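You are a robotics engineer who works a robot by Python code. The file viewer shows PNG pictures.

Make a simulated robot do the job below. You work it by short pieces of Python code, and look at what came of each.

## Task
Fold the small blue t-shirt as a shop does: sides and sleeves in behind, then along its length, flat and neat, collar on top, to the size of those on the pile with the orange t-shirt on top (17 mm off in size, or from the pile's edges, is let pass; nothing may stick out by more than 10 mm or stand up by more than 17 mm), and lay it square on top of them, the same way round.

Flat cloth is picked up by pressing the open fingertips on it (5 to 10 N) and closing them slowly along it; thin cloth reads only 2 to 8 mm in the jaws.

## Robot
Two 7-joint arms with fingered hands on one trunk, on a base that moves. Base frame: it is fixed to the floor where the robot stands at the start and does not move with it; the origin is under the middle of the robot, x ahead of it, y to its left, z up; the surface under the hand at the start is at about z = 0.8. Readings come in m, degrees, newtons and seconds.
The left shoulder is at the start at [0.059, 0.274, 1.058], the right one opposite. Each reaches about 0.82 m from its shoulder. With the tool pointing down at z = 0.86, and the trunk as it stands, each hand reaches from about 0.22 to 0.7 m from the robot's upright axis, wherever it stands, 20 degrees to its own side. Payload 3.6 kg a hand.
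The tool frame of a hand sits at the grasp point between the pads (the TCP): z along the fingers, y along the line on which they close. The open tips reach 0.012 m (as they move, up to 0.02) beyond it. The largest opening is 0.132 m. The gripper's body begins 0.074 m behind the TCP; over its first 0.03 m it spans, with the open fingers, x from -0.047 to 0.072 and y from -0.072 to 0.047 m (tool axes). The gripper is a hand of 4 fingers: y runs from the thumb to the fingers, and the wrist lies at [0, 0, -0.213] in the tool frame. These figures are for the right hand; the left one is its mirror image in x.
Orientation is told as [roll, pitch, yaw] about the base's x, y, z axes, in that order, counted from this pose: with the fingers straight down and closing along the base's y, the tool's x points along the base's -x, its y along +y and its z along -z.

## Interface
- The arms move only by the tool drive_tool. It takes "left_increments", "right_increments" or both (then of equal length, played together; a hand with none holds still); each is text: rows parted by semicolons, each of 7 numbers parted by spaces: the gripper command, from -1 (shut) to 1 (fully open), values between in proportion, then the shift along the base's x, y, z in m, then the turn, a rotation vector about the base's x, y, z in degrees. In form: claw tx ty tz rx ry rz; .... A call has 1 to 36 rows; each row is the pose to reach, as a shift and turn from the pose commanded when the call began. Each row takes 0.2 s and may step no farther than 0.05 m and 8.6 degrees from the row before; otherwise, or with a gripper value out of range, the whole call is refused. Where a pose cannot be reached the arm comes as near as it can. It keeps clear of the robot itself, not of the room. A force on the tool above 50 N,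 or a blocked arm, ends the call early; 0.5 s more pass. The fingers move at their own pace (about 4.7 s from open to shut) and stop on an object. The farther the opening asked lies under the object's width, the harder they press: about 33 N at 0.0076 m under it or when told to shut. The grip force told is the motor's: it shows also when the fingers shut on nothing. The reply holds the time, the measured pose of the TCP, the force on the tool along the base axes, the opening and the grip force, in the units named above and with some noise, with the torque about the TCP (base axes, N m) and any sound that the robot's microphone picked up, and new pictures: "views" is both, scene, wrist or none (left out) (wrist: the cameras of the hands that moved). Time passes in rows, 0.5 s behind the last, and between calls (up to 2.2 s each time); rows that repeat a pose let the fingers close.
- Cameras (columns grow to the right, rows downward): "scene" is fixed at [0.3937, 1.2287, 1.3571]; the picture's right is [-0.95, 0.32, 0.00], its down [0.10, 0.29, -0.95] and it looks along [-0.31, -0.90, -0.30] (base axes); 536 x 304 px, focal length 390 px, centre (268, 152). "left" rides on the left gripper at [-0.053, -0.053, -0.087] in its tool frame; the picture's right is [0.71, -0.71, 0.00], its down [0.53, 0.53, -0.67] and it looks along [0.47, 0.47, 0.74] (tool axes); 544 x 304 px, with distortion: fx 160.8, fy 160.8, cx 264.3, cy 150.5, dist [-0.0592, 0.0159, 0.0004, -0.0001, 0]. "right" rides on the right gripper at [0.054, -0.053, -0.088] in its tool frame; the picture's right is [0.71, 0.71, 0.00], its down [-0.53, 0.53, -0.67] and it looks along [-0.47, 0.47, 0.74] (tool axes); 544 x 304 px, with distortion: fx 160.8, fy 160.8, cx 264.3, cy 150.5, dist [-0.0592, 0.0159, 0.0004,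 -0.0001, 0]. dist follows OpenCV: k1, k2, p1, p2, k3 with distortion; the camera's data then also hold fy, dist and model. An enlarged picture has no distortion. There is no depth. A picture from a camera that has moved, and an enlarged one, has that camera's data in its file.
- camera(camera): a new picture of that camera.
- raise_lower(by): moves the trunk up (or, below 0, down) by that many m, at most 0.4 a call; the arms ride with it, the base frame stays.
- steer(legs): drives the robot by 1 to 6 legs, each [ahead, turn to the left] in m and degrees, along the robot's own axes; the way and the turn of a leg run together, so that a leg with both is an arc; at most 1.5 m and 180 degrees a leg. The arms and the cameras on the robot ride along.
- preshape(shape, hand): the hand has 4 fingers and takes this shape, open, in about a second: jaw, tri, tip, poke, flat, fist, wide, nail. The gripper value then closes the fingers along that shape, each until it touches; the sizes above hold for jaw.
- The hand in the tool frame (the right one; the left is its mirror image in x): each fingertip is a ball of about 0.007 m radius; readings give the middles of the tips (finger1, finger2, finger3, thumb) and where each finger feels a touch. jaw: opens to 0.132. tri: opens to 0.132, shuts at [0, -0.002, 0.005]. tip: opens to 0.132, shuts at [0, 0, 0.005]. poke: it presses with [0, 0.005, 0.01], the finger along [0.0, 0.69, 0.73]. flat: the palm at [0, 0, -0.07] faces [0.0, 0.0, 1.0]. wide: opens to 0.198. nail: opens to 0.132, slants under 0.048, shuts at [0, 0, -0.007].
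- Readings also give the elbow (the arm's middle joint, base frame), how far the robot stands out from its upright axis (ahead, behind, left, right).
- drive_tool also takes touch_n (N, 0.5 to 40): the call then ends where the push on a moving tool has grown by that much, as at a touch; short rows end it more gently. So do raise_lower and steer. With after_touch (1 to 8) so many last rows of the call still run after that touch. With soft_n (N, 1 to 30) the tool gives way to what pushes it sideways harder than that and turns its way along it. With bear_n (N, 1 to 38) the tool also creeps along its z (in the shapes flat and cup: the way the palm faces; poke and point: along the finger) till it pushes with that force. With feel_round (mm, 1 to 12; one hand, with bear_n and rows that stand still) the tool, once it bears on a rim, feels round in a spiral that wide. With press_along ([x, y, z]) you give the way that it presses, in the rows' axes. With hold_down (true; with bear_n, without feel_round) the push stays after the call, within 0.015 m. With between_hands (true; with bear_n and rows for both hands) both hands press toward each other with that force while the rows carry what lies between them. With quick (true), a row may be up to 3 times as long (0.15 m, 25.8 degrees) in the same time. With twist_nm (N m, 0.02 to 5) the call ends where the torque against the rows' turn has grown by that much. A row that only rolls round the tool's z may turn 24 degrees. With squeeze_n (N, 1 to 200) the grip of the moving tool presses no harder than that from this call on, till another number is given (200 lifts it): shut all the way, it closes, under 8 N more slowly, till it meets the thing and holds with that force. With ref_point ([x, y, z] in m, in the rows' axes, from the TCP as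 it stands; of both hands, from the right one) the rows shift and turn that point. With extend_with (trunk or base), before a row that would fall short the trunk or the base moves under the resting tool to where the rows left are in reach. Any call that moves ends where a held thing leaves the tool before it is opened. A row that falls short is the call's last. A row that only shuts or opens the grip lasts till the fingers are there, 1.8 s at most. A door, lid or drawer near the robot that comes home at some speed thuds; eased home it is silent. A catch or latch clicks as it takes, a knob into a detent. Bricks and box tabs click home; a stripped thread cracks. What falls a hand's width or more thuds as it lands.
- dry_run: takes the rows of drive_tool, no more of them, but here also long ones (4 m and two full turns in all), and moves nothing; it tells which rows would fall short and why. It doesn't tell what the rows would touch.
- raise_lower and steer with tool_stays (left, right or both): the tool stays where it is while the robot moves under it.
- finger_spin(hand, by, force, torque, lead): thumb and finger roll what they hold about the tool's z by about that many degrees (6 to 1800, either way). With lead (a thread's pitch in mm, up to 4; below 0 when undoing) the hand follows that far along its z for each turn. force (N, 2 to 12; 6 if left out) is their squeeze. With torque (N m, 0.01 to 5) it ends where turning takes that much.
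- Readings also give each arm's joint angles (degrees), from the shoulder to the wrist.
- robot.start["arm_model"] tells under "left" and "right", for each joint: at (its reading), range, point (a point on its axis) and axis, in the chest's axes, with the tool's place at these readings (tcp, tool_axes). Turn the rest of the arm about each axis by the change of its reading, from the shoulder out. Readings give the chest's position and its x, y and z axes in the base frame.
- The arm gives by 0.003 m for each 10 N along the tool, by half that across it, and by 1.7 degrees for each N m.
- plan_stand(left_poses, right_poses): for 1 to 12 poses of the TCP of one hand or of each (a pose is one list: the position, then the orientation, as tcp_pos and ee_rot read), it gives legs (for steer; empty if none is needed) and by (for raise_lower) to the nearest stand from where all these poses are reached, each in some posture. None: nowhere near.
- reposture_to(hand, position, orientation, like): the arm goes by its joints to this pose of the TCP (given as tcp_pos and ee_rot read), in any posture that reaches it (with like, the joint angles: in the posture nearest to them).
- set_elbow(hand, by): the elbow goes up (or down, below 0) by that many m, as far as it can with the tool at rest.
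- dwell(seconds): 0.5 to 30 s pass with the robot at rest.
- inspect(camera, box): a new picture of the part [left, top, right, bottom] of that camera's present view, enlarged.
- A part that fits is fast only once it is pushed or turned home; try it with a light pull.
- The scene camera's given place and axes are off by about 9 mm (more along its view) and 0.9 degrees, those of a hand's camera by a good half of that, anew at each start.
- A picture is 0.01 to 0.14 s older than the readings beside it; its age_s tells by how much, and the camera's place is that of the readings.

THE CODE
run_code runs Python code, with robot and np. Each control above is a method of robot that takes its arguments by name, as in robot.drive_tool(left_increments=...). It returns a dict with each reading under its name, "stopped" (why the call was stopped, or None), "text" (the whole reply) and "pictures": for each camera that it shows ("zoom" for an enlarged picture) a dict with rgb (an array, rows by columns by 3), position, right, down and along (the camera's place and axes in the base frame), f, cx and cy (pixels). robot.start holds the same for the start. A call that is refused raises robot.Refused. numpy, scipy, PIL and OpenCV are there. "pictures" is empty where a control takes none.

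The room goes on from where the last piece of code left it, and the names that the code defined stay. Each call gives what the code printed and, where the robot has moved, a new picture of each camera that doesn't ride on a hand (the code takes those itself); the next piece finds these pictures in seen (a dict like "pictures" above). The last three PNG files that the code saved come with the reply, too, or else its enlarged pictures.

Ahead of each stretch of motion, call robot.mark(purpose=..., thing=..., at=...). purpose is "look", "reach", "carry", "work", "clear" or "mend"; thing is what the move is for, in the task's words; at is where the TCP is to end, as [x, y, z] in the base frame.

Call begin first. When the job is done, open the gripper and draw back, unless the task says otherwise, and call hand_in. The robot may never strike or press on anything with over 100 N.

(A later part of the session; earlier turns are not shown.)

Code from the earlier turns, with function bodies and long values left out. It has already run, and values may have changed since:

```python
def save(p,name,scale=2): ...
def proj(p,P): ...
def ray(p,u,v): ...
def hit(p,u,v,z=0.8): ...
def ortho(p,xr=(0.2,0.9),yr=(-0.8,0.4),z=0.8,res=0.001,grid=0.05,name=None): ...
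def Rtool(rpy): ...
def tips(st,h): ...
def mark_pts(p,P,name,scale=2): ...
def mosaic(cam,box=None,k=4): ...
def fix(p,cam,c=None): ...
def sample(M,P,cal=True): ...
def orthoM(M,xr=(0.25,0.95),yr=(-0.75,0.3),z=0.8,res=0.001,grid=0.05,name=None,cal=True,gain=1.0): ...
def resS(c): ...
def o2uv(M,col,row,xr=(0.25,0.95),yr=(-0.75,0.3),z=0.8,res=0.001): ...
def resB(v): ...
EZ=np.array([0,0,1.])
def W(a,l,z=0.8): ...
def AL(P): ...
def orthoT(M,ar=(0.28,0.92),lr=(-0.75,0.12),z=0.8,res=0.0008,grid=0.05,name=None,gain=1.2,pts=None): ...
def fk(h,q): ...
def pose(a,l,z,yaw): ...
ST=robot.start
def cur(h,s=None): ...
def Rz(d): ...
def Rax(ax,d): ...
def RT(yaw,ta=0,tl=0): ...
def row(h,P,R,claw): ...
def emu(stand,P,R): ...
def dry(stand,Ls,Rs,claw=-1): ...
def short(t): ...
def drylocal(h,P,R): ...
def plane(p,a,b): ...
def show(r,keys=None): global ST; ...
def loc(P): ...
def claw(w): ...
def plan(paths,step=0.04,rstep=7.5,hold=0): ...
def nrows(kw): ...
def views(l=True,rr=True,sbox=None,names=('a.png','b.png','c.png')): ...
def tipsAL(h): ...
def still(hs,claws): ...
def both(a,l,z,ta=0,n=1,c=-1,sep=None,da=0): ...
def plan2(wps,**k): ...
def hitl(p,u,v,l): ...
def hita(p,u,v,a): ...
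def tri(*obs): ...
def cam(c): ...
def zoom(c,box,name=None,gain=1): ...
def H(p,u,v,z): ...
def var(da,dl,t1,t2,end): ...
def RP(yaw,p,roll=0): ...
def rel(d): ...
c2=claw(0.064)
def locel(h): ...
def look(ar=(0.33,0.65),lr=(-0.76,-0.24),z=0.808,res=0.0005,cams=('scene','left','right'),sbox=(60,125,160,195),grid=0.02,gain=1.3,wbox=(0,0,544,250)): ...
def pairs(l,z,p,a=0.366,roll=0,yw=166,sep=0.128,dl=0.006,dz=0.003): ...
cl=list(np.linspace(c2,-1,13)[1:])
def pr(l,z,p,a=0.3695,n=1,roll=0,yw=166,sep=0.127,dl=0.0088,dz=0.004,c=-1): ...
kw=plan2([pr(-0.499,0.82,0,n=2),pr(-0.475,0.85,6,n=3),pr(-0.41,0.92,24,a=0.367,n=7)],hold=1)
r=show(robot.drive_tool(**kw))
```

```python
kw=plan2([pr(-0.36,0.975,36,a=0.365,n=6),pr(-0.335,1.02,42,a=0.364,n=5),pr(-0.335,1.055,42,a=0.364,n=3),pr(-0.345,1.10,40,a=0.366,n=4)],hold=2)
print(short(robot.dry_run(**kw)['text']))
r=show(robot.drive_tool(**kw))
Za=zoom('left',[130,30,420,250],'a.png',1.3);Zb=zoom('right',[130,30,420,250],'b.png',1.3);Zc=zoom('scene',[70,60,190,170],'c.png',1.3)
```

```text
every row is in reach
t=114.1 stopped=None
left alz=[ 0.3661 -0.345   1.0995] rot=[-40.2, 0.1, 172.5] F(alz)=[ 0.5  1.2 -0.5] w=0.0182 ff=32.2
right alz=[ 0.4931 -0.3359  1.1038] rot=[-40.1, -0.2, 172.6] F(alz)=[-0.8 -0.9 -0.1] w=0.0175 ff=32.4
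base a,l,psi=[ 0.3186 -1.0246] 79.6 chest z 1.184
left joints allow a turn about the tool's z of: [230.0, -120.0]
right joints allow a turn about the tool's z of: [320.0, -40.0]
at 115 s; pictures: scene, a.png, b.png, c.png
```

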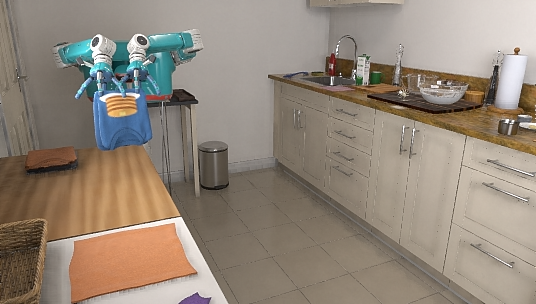

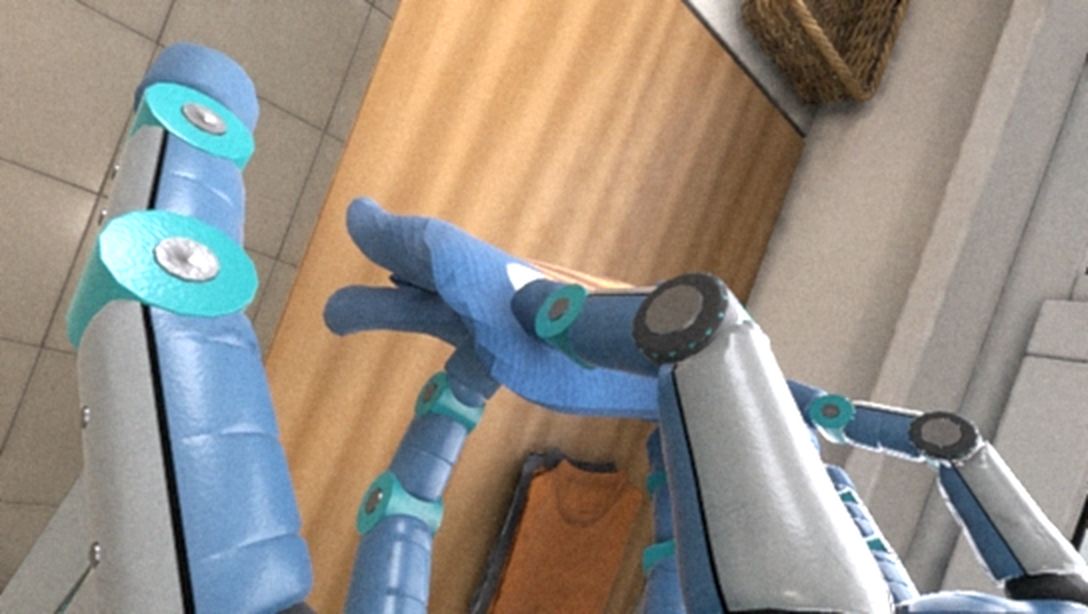

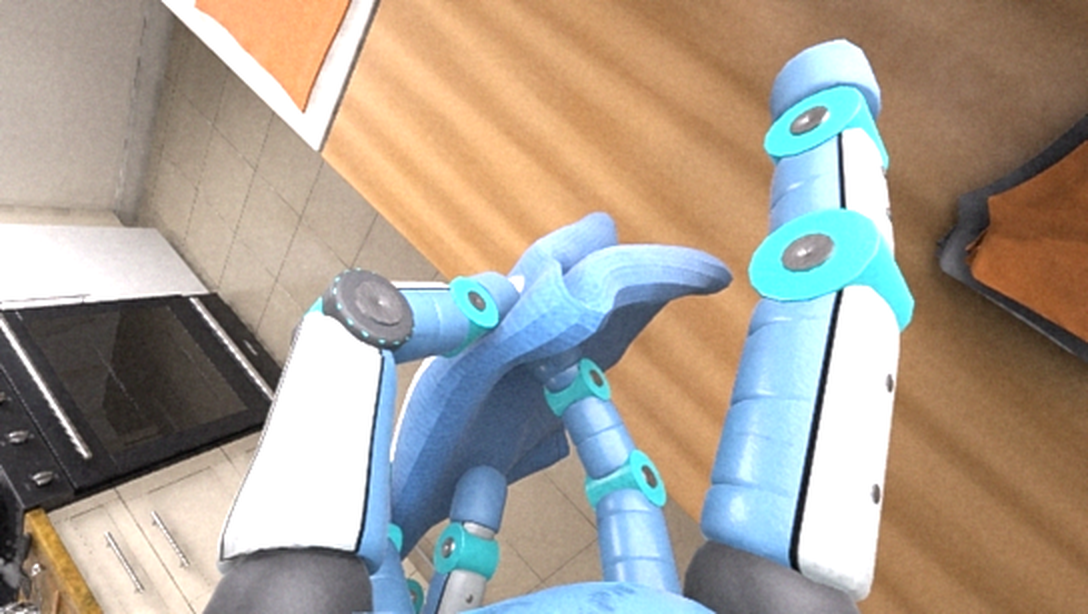

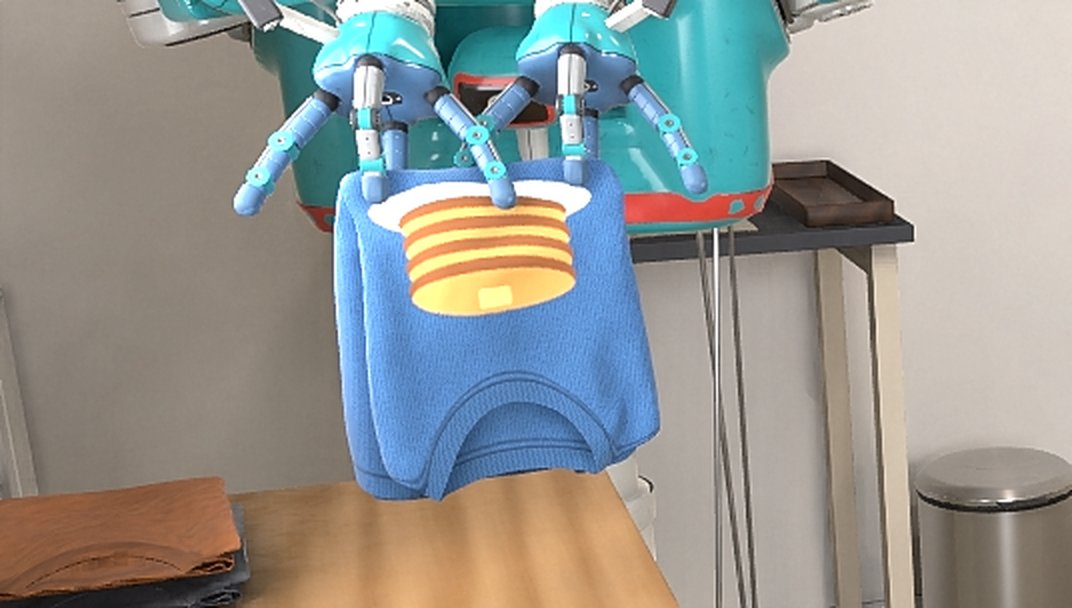

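```python
def T2(*o): 
    X,e=tri(*[(p,u/2-.25,v/2-.25) for p,u,v in o]);return X.round(4),e
print('hem far',T2((Zc,362,485),(Zb,728,275)))
print('shoulder far',T2((Zc,398,482),(Zb,603,214)))
print('shoulder near',T2((Zc,658,433),(Za,353,203)))
for z in(0.89,0.90,0.91): print('hem near',H(Za,330,318,z),'hem far',H(Zb,728,275,z),'hem mid',H(Zb,567,455,z),H(Zb,630,345,z))
print('collar tips',hitl(Zc,441/2,499/2,-0.32),hitl(Zc,600/2,473/2,-0.32))
print('top corners',hitl(Zc,338/2,185/2,-0.345),hitl(Zc,618/2,180/2,-0.345))
Zd=zoom('left',[190,70,290,170],'a.png',1.3);Ze=zoom('right',[230,70,360,220],'b.png',1.1);Zf=zoom('scene',[88,110,162,156],'c.png',1.2)
```

```text
hem far (array([ 0.5234, -0.37  ,  0.9037]), [0.0035, 0.0035])
shoulder far (array([ 0.5043, -0.2869,  0.9264]), [0.0054, 0.0054])
shoulder near (array([ 0.3302, -0.3087,  0.9344]), [0.0007, 0.0007])
hem near [ 0.346  -0.3786  0.89  ] hem far [ 0.5262 -0.3703  0.89  ] hem mid [ 0.3383 -0.3813  0.89  ] [ 0.4463 -0.3559  0.89  ]
hem near [ 0.3448 -0.3776  0.9   ] hem far [ 0.5267 -0.3701  0.9   ] hem mid [ 0.3447 -0.3808  0.9   ] [ 0.4493 -0.3561  0.9   ]
hem near [ 0.3437 -0.3766  0.91  ] hem far [ 0.5272 -0.3699  0.91  ] hem mid [ 0.3511 -0.3802  0.91  ] [ 0.4523 -0.3564  0.91  ]
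collar tips [ 0.47276458 -0.32        0.90179757] [ 0.36890942 -0.32        0.90691194]
top corners [ 0.50952585 -0.345       1.11276187] [ 0.33505477 -0.345       1.10426277]
at 115 s; pictures: a.png, b.png, c.png
```

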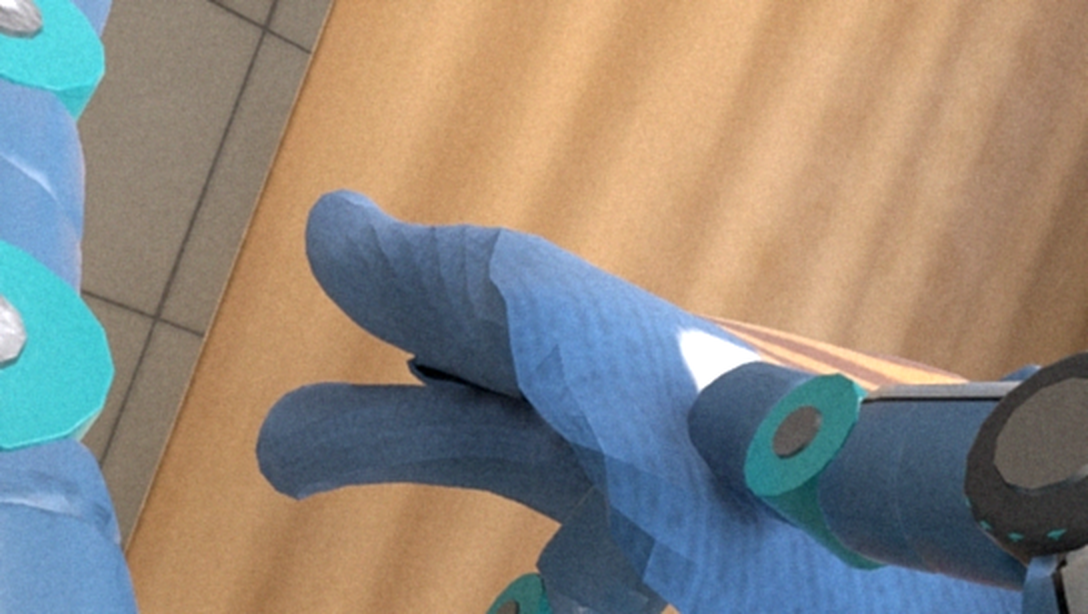

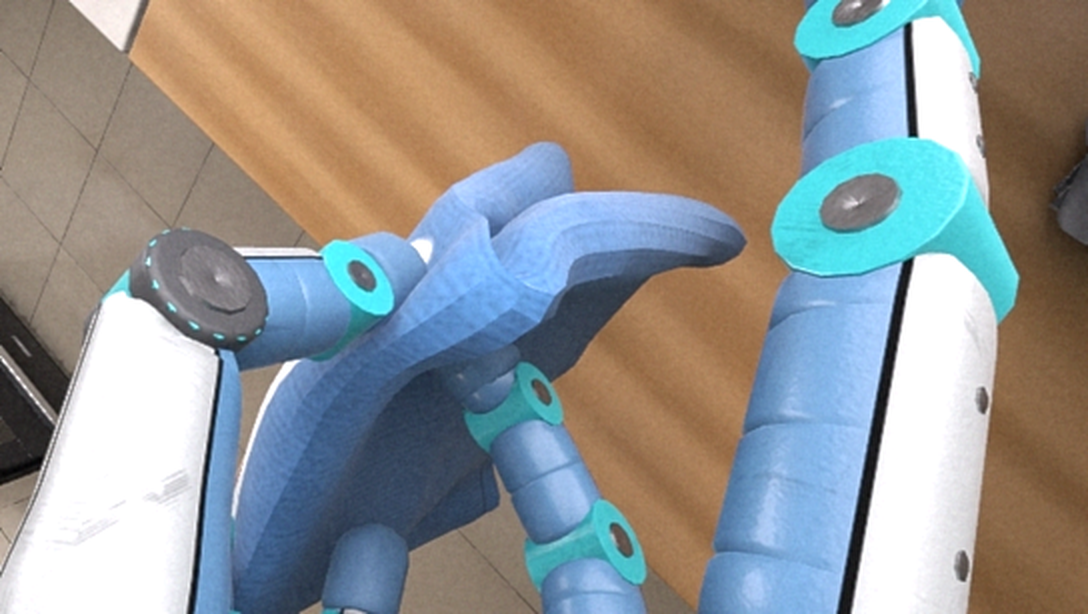

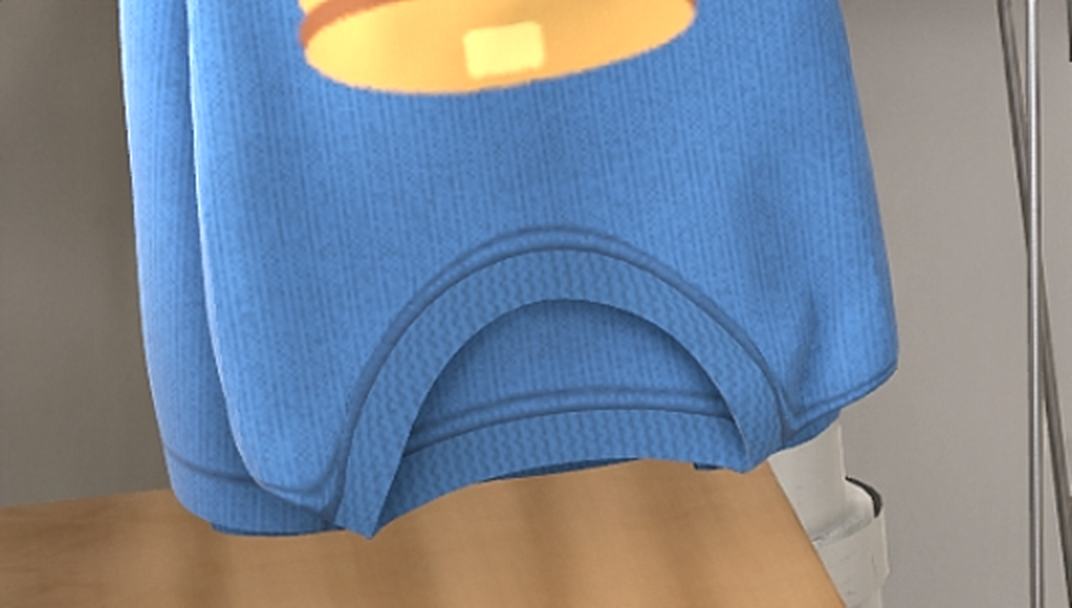

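```python
def pl(l,z,p,n=1,roll=0,da=0,c=-1,dl=0.011,yw=167):
    ac=0.6945+(-0.48-l)*0.056-0.004+da
    return (W(ac-0.0635,l-dl/2,z),RP(yw,p,roll),c,n),(W(ac+0.0635,l+dl/2,z+0.004),RP(yw,p,roll),c,n)
lay=[pl(-0.42,1.07,42),pl(-0.425,1.028,42),pl(-0.50,1.018,42),pl(-0.55,0.985,42),pl(-0.60,0.935,42),pl(-0.647,0.865,40),pl(-0.66,0.86,40),pl(-0.685,0.875,35)]
for stand in[(0.305,-1.045,58,0),(0.30,-1.05,56,0),(0.31,-1.04,61,0),(0.30,-1.05,53,0),(0.335,-1.05,57,0),(0.35,-1.05,60,0)]:
    print(stand,short(dry(stand,[s_[0][:2] for s_ in lay],[s_[1][:2] for s_ in lay])))
```

```text
(0.305, -1.045, 58, 0) right hand would fall short: row 1, 2 (row 1: the arm is stretched; short by 0.026 m and 9.0 degrees; another posture of the arm reaches the last pose; with extend_with the robot looks for a place from which the rows are in reach)
(0.3, -1.05, 56, 0) right hand would fall short: row 1, 2 (row 1: the arm is stretched; short by 0.044 m and 13.0 degrees; another posture of the arm reaches the last pose; with extend_with the robot looks for a place from which the rows are in reach)
(0.31, -1.04, 61, 0) left hand would fall short: row 6, 7, 8 (row 6: the arm would meet the robot's body; short by 0.021 m and 1.0 degrees; the last pose is in reach with the trunk moved by -0.35 m; with extend_with the robot looks for a place from which the rows are in reach)
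(0.3, -1.05, 53, 0) right hand would fall short: row 1, 2, 3 (row 1: the arm is stretched; short by 0.067 m and 18.0 degrees; another posture of the arm reaches the last pose; with extend_with the robot looks for a place from which the rows are in reach)
(0.335, -1.05, 57, 0) right hand would fall short: row 1, 2 (row 1: the arm is stretched; short by 0.031 m and 10.0 degrees; another posture of the arm reaches the last pose; with extend_with the robot looks for a place from which the rows are in reach)
(0.35, -1.05, 60, 0) right hand would fall short: row 1 (row 1: the arm is stretched; short by 0.006 m and 2.0 degrees; another posture of the arm reaches the last pose; with extend_with the robot looks for a place from which the rows are in reach)
at 115 s; pictures: scene
```

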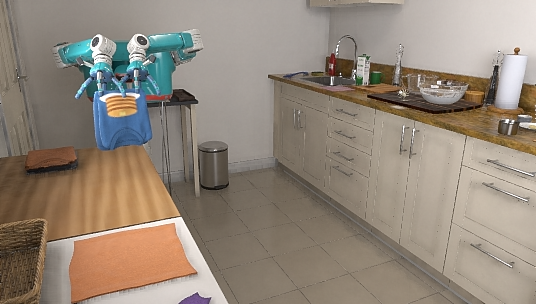

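```python
lay=[pl(-0.435,1.07,58,roll=5),pl(-0.435,1.025,58,roll=5),pl(-0.50,1.015,50,roll=3),pl(-0.55,0.985,45),pl(-0.60,0.935,42),pl(-0.647,0.865,38),pl(-0.66,0.86,38),pl(-0.685,0.875,33)]
for stand in[(0.305,-1.045,58,0),(0.30,-1.05,56,0),(0.305,-1.04,56,0),(0.31,-1.04,59.5,0),(0.295,-1.055,58,0)]:
    print(stand,short(dry(stand,[s_[0][:2] for s_ in lay],[s_[1][:2] for s_ in lay])))
print(locel('right'),locel('left'))
```

```text
(0.305, -1.045, 58, 0) every row is in reach
(0.3, -1.05, 56, 0) every row is in reach
(0.305, -1.04, 56, 0) every row is in reach
(0.31, -1.04, 59.5, 0) left hand would fall short: row 7, 8 (row 7: the arm would meet the robot's body; short by 0.007 m and 0.0 degrees; the last pose is in reach with the trunk moved by -0.35 m; with extend_with the robot looks for a place from which the rows are in reach)
(0.295, -1.055, 58, 0) left hand would fall short: row 7, 8 (row 7: the arm would meet the robot's body; short by 0.007 m and 0.0 degrees; the last pose is in reach with the trunk moved by -0.35 m; with extend_with the robot looks for a place from which the rows are in reach)
[ 0.351 -0.222  1.221] [0.346 0.302 1.273]
at 115 s; pictures: scene
```

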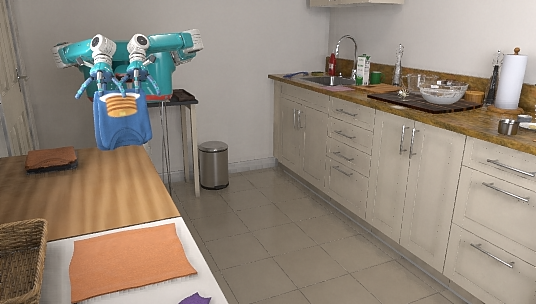

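```python
robot.mark(purpose='carry',thing='small blue t-shirt',at=list(map(float,pl(-0.647,0.865,38)[0][0])))
r=show(robot.steer(legs=[[-0.03,-23]]))
x,y,hd=ST['robot x, y, heading']
print('leg local',loc(W(0.365,-0.734,0)).round(3),'elbow',AL(ST['right_elbow']).round(3))
print(short(dry(None,[s_[0][:2] for s_ in lay],[s_[1][:2] for s_ in lay])))
views(sbox=[0,60,150,190])
```

```text
t=117.5 stopped=None
left alz=[ 0.5981 -0.4351  1.0995] rot=[-40.2, 0.2, 149.7] F(alz)=[ 1.3  0.5 -0.3] w=0.0182 ff=33.0
right alz=[ 0.7196 -0.4761  1.1041] rot=[-40.1, -0.2, 149.8] F(alz)=[-1.3 -0.5  0. ] w=0.0175 ff=32.9
base a,l,psi=[ 0.2897 -1.0422] 57.2 chest z 1.183
leg local [0.3   0.104 0.   ] elbow [ 0.67  -0.872  1.22 ]
left hand would fall short: row 6, 7, 8 (row 6: the arm would meet the robot's body; short by 0.011 m and 1.0 degrees; the last pose is in reach with the trunk moved by -0.35 m; with extend_with the robot looks for a place from which the rows are in reach)
at 118 s; pictures: scene, a.png, b.png, c.png
```

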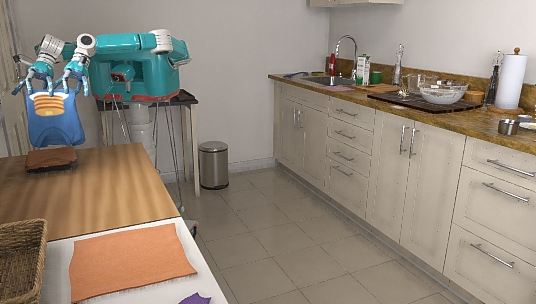

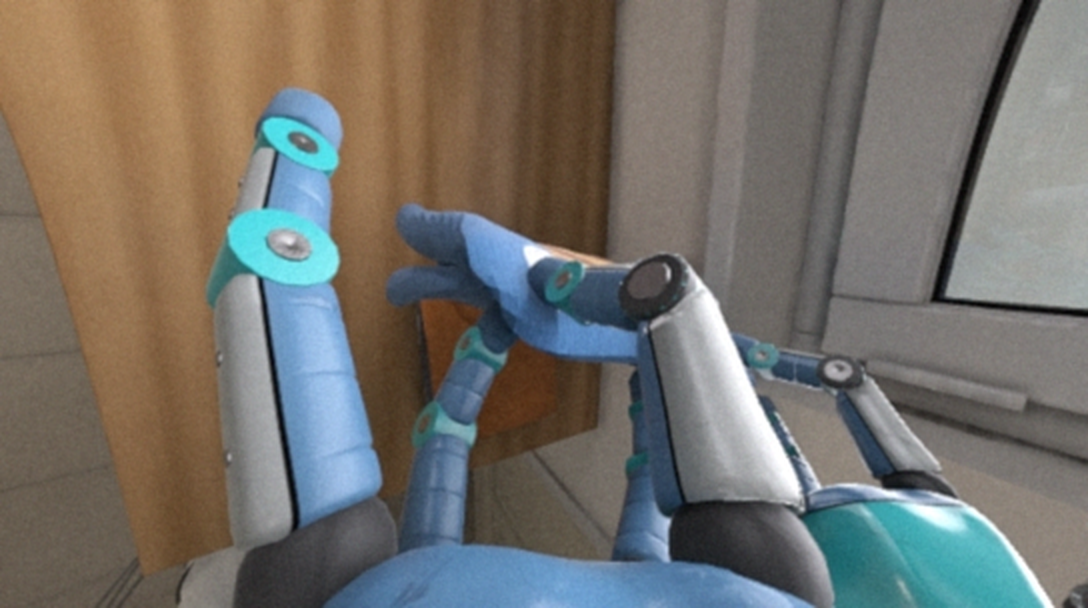

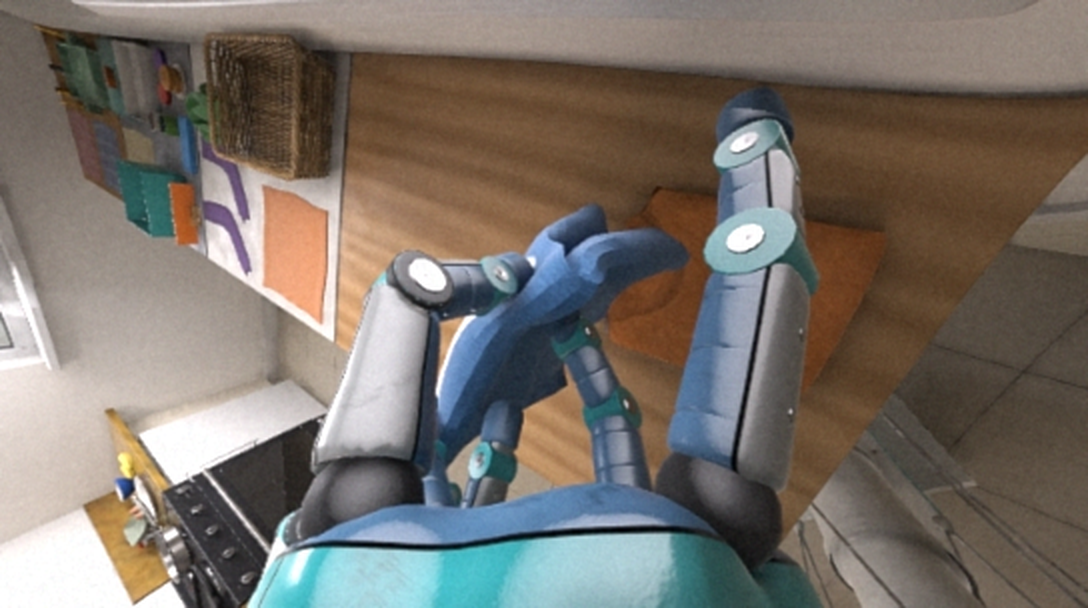

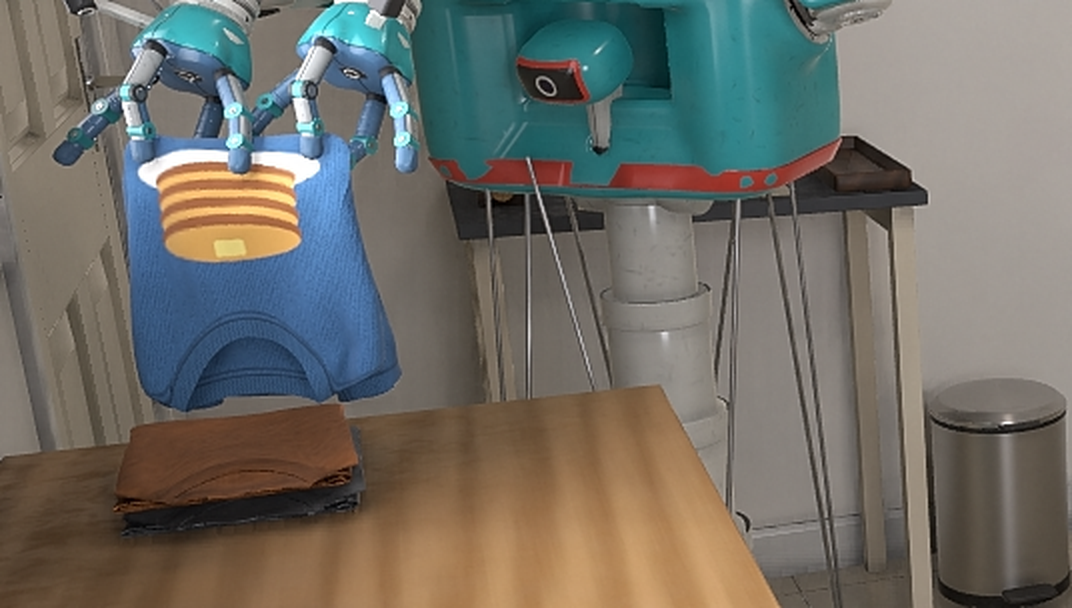

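```python
for p,yw,ro in[(38,167,0),(32,167,0),(38,160,0),(38,167,4),(34,163,2),(30,162,0),(42,158,0)]:
    lay2=lay[:4]+[pl(-0.60,0.935,(42+p)/2,yw=yw,roll=ro),pl(-0.647,0.865,p,yw=yw,roll=ro),pl(-0.66,0.86,p,yw=yw,roll=ro),pl(-0.68,0.875,p-5,yw=yw,roll=ro+3)]
    print(p,yw,ro,short(dry(None,[s_[0][:2] for s_ in lay2],[s_[1][:2] for s_ in lay2]))[:150])
```

```text
38 167 0 left hand would fall short: row 6, 7 (row 6: the arm would meet the robot's body; short by 0.011 m and 0.0 degrees; another posture of the arm reaches
32 167 0 every row is in reach
38 160 0 every row is in reach
38 167 4 every row is in reach
34 163 2 every row is in reach
30 162 0 every row is in reach
42 158 0 every row is in reach
at 120 s; pictures: scene
```

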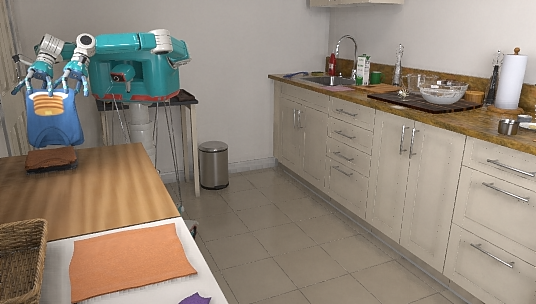

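```python
kw=plan2([pl(-0.44,1.085,52,n=7,roll=4,dl=-0.005,yw=159),pl(-0.435,1.06,57,n=6,roll=5)],hold=3)
print(short(robot.dry_run(**kw)['text']))
r=show(robot.drive_tool(**kw));print('elbow',AL(ST['right_elbow']).round(3))
Za=zoom('left',[150,60,400,280],'a.png',1.3);Zb=zoom('right',[200,60,480,280],'b.png',1.3);Zc=zoom('scene',[0,85,110,180],'c.png',1.3)
```

```text
every row is in reach
t=123.1 stopped=None
left alz=[ 0.6252 -0.441   1.0591] rot=[-58.3, 4.6, 173.1] F(alz)=[ 1.3 -1.2 -5.1] w=0.0178 ff=33.0
right alz=[ 0.7518 -0.4296  1.0646] rot=[-57.8, 4.7, 173.2] F(alz)=[-1.2  1.2  3.6] w=0.0171 ff=32.8
base a,l,psi=[ 0.2897 -1.0422] 57.2 chest z 1.183
left_touch: [-, -, [0.0692, -0.0066, -0.0219], -]
right_touch: [-, -, [-0.048, 0.0061, -0.0571], -]
left joints allow a turn about the tool's z of: [120.0, -90.0]
right joints allow a turn about the tool's z of: [290.0, -30.0]
elbow [ 0.708 -0.893  1.169]
at 124 s; pictures: scene, a.png, b.png, c.png
```

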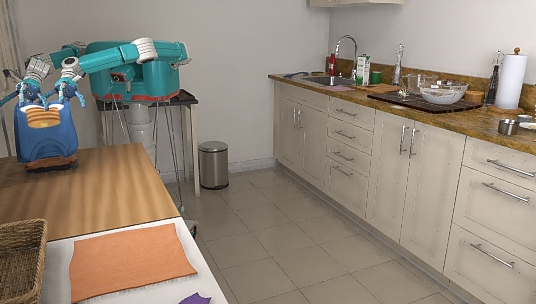

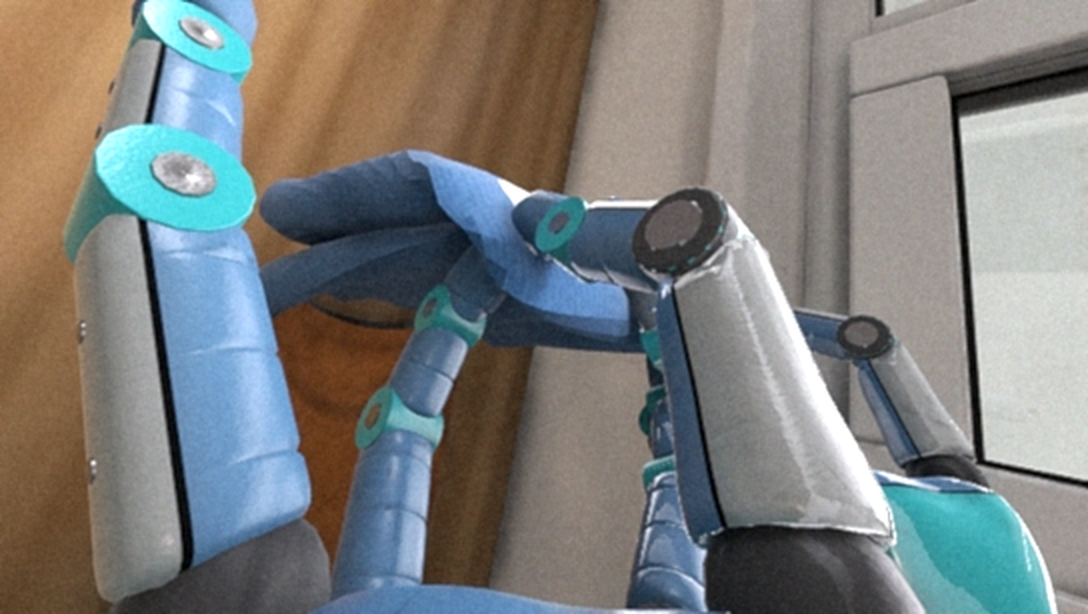

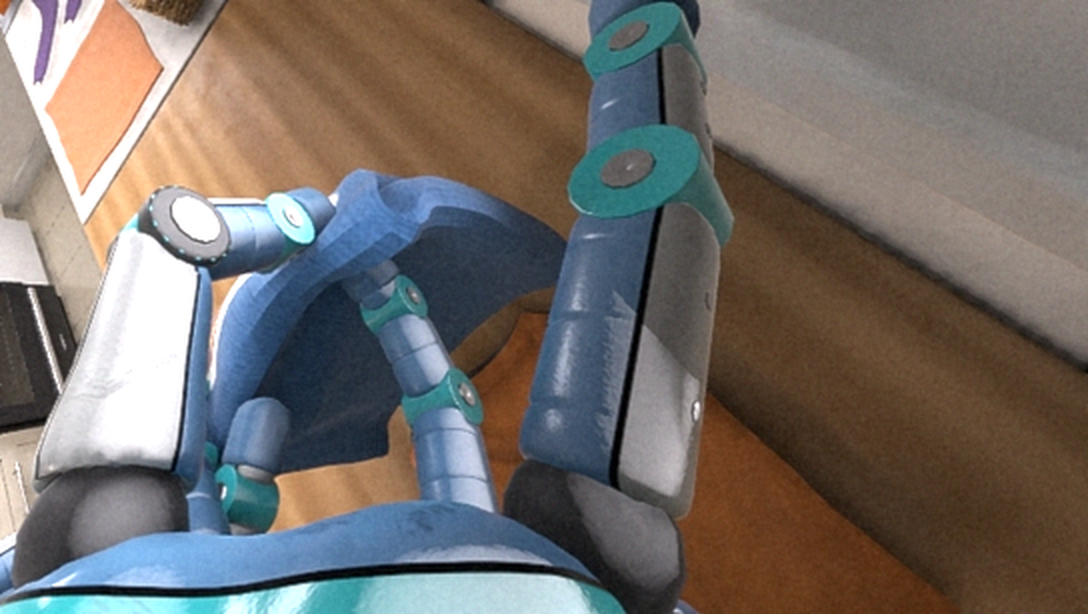

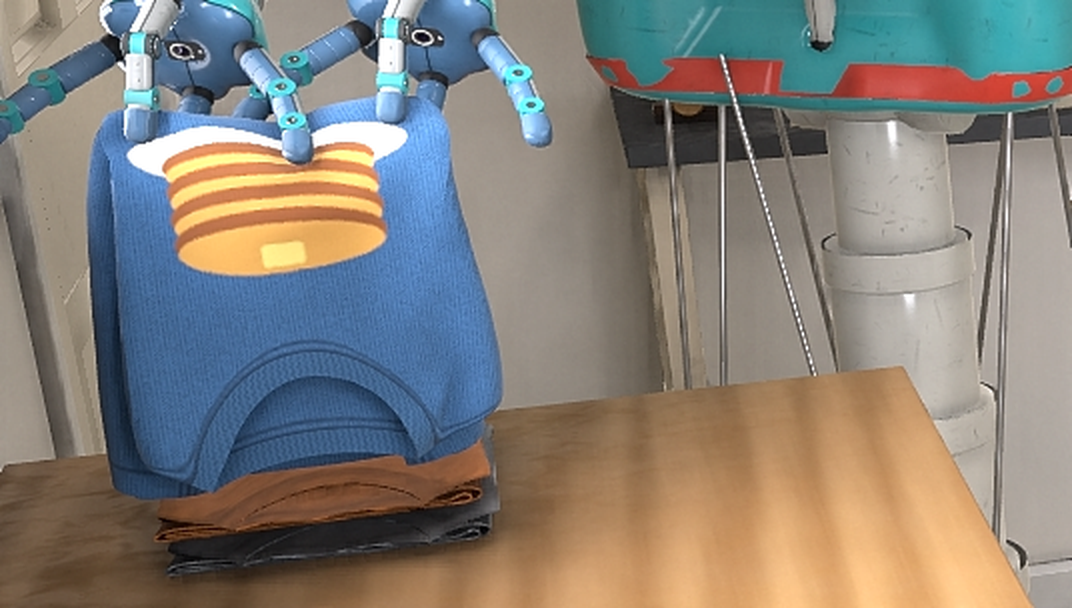

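```python
def gap(w):
    (P0,R,_,_),(P1,_,_,_)=w;d=P1-P0-0.004*EZ;return (R.T@d).round(4)
for p,yw,ro in[(57,167,5),(57,158,0),(52,158,0),(50,160,0),(42,160,0),(38,160,0)]:
    w=pl(-0.44,1.03,p,yw=yw,roll=ro);print(p,yw,ro,gap(w),short(dry(None,[w[0][:2]],[w[1][:2]]))[:120])
for z in(0.86,0.87): print('hem pts right cam',[H(Zb,u,v,z) for u,v in[(555,287),(500,305),(440,358),(388,455)]])
print('hem far',hitl(Zc,113/2,485/2,-0.44).round(3),'hem near',hitl(Zc,486/2,438/2,-0.45).round(3))
print('shoulder far',hitl(Zc,133/2,462/2,-0.38).round(3),'near',hitl(Zc,501/2,400/2,-0.39).round(3),'tips',hitl(Zc,190/2,493/2,-0.40).round(3),hitl(Zc,425/2,461/2,-0.40).round(3))
print('pile corners',[hitl(Zc,u/2,v/2,l).round(3) for u,v,l in[(156,540,-0.45),(483,493,-0.458),(160,515,-0.47),(490,478,-0.48)]])
print('pile in right cam',[H(Zb,u,v,0.826) for u,v in[(523,313),(715,392),(958,612)]])
```

```text
57 167 5 [ 0.1208 -0.0121  0.0389] every row is in reach
57 158 0 [ 0.1136 -0.0315  0.0485] every row is in reach
52 158 0 [ 0.1136 -0.0356  0.0455] every row is in reach
50 160 0 [ 0.1156 -0.0346  0.0412] every row is in reach
42 160 0 [ 0.1156 -0.04    0.036 ] right hand would fall short: row 1 (row 1: the arm is stretched; short by 0.003 m and 2.0 degrees; no clear posture reac
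38 160 0 [ 0.1156 -0.0424  0.0331] right hand would fall short: row 1 (row 1: the arm is stretched; short by 0.009 m and 7.0 degrees; no clear posture reac
hem pts right cam [array([ 0.7783, -0.4521,  0.86  ]), array([ 0.7459, -0.4388,  0.86  ]), array([ 0.6903, -0.4395,  0.86  ]), array([ 0.6126, -0.4671,  0.86  ])]
hem pts right cam [array([ 0.7785, -0.4531,  0.87  ]), array([ 0.7472, -0.4403,  0.87  ]), array([ 0.6934, -0.4409,  0.87  ]), array([ 0.6183, -0.4677,  0.87  ])]
hem far [ 0.796 -0.44   0.869] hem near [ 0.602 -0.45   0.868]
shoulder far [ 0.775 -0.38   0.899] near [ 0.589 -0.39   0.908] tips [ 0.754 -0.4    0.871] [ 0.634 -0.4    0.873]
pile corners [array([ 0.782, -0.45 ,  0.83 ]), array([ 0.609, -0.458,  0.831]), array([ 0.781, -0.47 ,  0.838]), array([ 0.605, -0.48 ,  0.833])]
pile in right cam [array([ 0.7495, -0.4481,  0.826 ]), array([ 0.7961, -0.5476,  0.826 ]), array([ 0.795 , -0.6642,  0.826 ])]
at 124 s; pictures: scene
```

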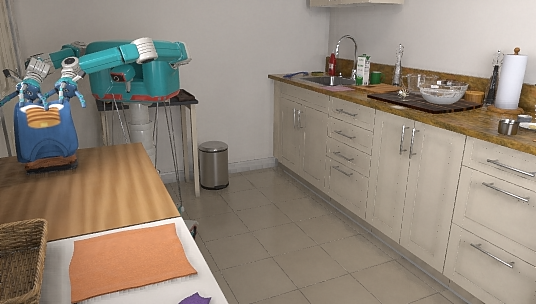

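```python
kw=plan2([pl(-0.438,1.04,53,n=4,yw=158,da=-0.001),pl(-0.441,1.019,52,n=3,yw=158,da=-0.001),pl(-0.46,1.014,51,n=2,yw=158,da=-0.001),pl(-0.50,1.008,48,n=4,yw=159,da=-0.001),pl(-0.53,0.992,46,n=3,yw=160,da=-0.001)],hold=1)
print(short(robot.dry_run(**kw)['text']))
r=show(robot.drive_tool(**kw));print('elbow',AL(ST['right_elbow']).round(3))
Za=zoom('left',[130,40,380,250],'a.png',1.3);Zb=zoom('right',[200,40,480,260],'b.png',1.3);Zc=zoom('scene',[5,105,100,180],'c.png',1.3)
```

```text
every row is in reach
t=127.5 stopped=None
left alz=[ 0.6283 -0.5349  0.9929] rot=[-46.0, 0.0, 166.8] F(alz)=[ 1.   0.5 -0.9] w=0.0178 ff=33.0
right alz=[ 0.7557 -0.5253  0.9951] rot=[-46.1, 0.2, 166.9] F(alz)=[-1.  -0.5  0. ] w=0.0171 ff=32.7
base a,l,psi=[ 0.2897 -1.0422] 57.1 chest z 1.183
left joints allow a turn about the tool's z of: [110.0, -90.0]
right joints allow a turn about the tool's z of: [260.0, -90.0]
elbow [ 0.771 -0.951  1.135]
at 128 s; pictures: scene, a.png, b.png, c.png
```

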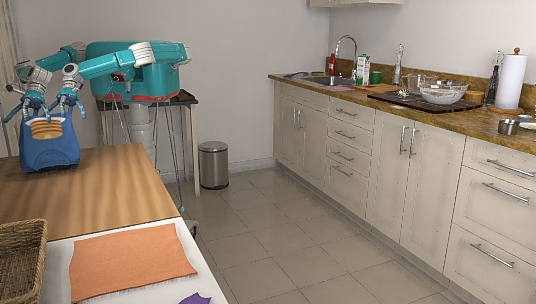

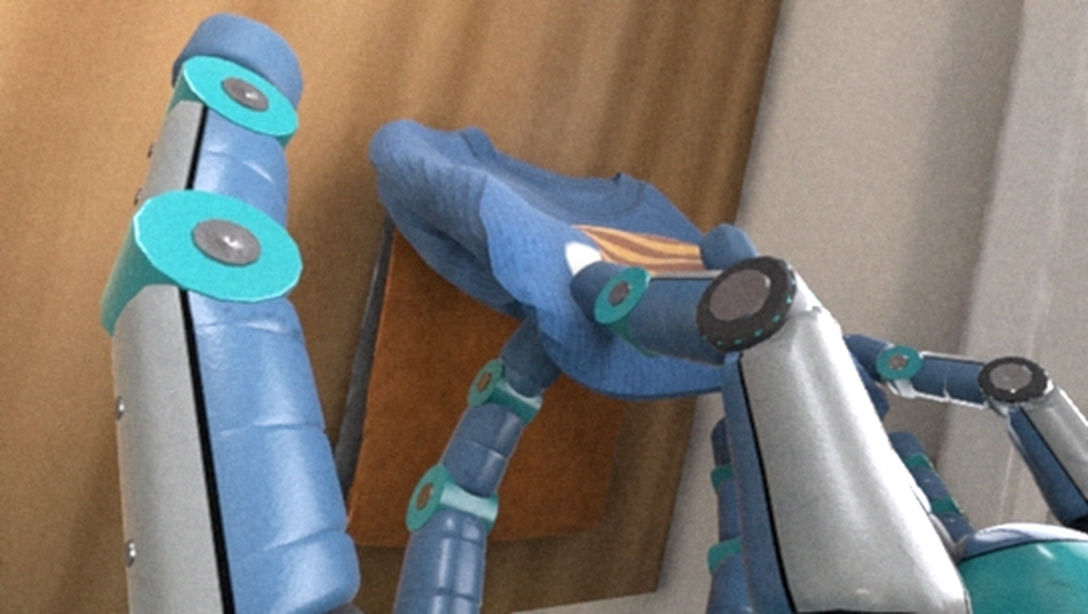

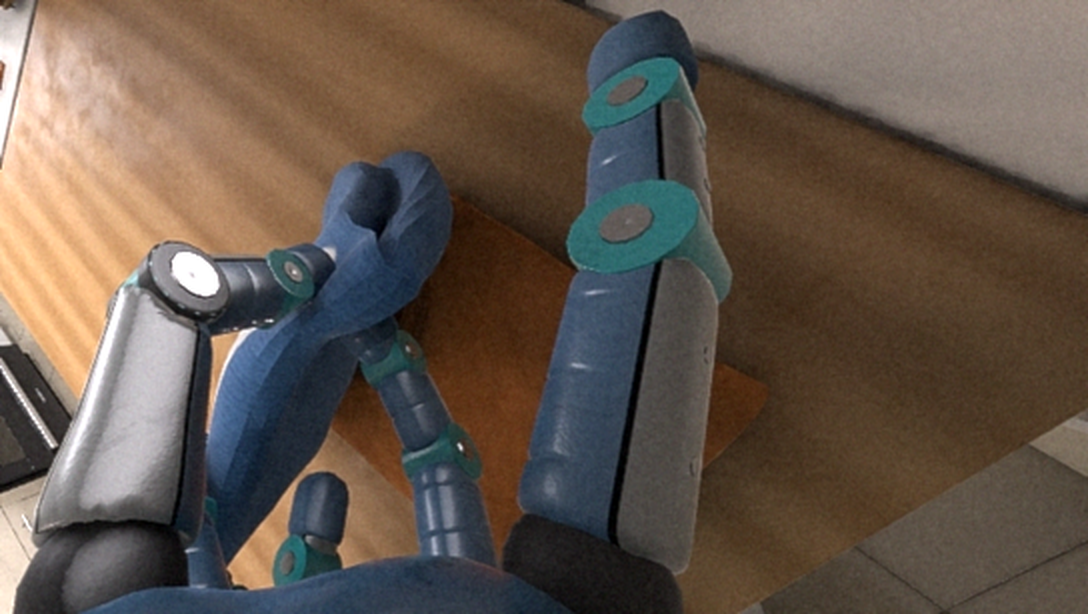

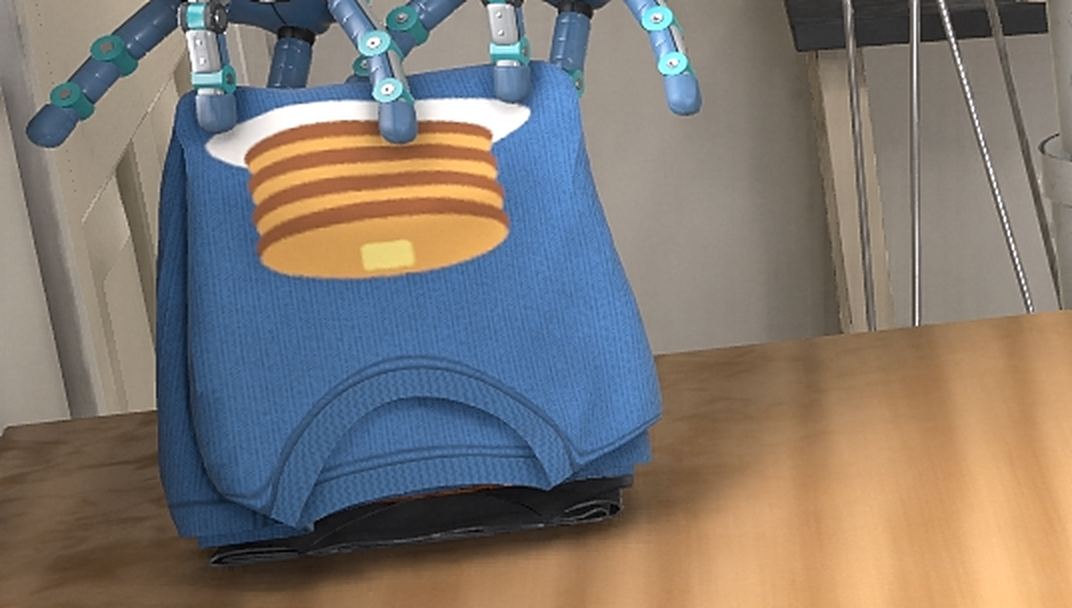

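```python
kw=plan2([pl(-0.575,0.96,43,n=5,yw=160,da=-0.002),pl(-0.615,0.92,40,n=5,yw=160,da=-0.002),pl(-0.637,0.888,38,n=4,yw=160,da=-0.002)],hold=1)
print(short(robot.dry_run(**kw)['text']))
r=show(robot.drive_tool(**kw));print('elbow',AL(ST['right_elbow']).round(3))
Za=zoom('left',[130,0,420,250],'a.png',1.3);Zb=zoom('right',[130,0,420,250],'b.png',1.3);Zc=zoom('scene',[10,125,100,180],'c.png',1.3)
```

```text
every row is in reach
t=130.9 stopped=None
left alz=[ 0.6332 -0.643   0.8878] rot=[-37.8, 0.1, 166.8] F(alz)=[ 0.7  0.8 -0.2] w=0.0171 ff=33.4
right alz=[ 0.7605 -0.6309  0.8921] rot=[-38.4, -0.2, 166.5] F(alz)=[-0.9 -0.4  0.1] w=0.0171 ff=32.7
base a,l,psi=[ 0.2897 -1.0422] 57.2 chest z 1.184
left joints allow a turn about the tool's z of: [80.0, -80.0]
right joints allow a turn about the tool's z of: [250.0, -130.0]
elbow [ 0.81  -1.029  1.089]
at 132 s; pictures: scene, a.png, b.png, c.png
```

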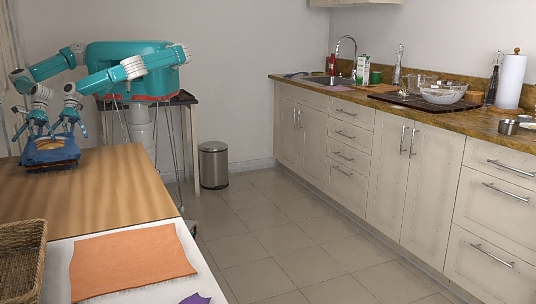

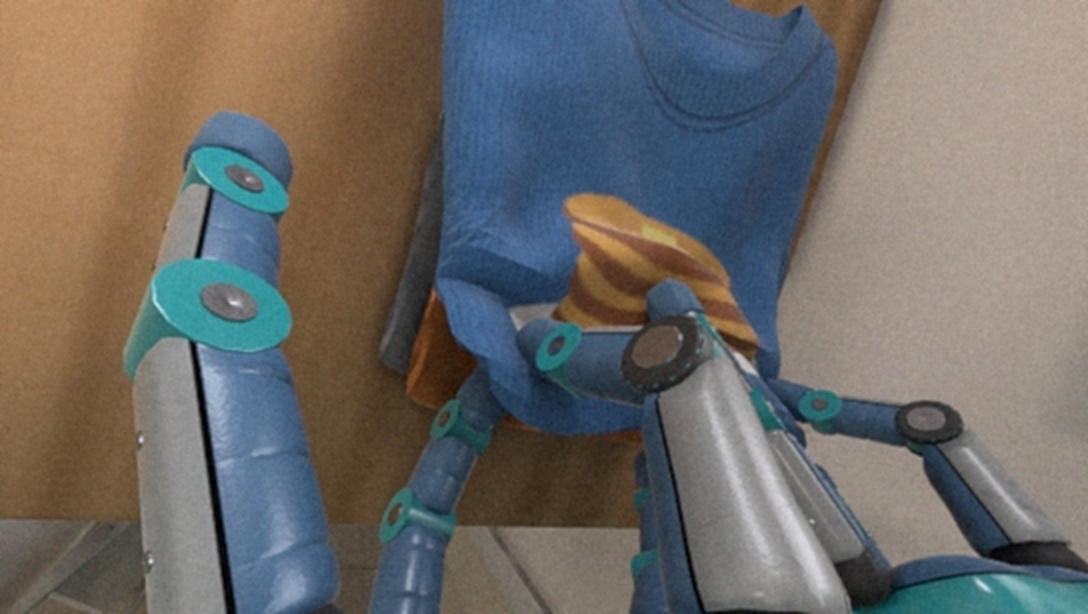

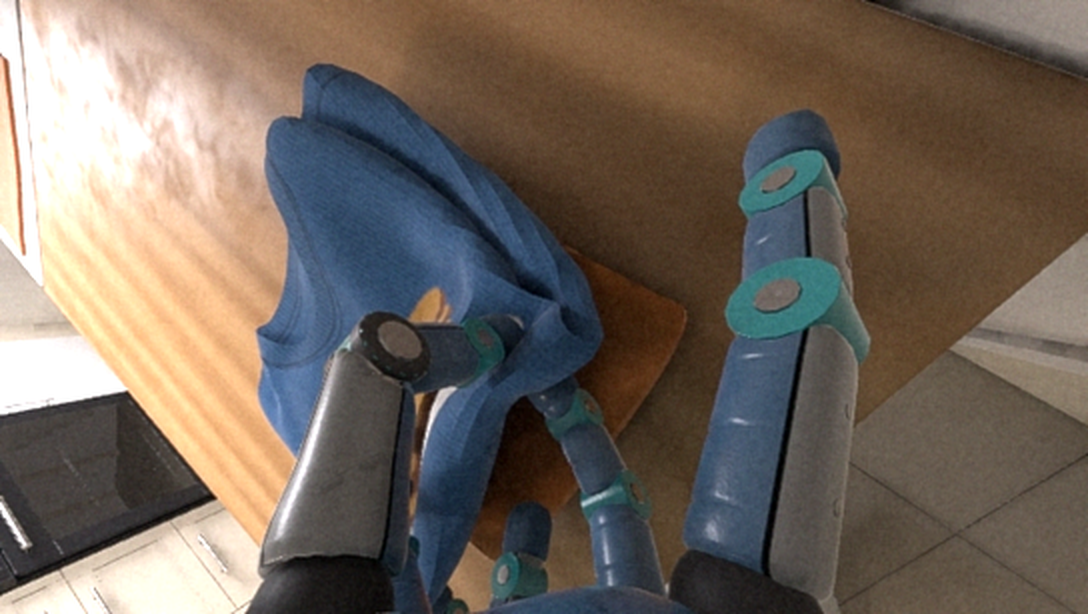

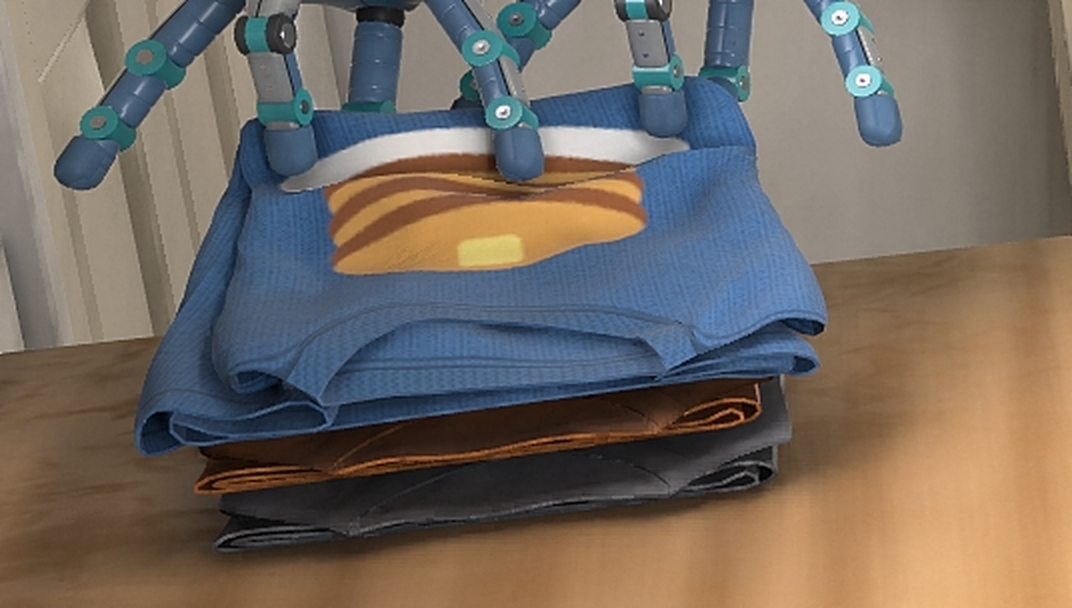

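```python
LK=look(ar=(0.56,0.84),lr=(-0.72,-0.38),z=0.845,res=0.0004,sbox=(10,130,100,180),gain=1.5)
```

```text
at 135 s; pictures: a.png, b.png, c.png
```

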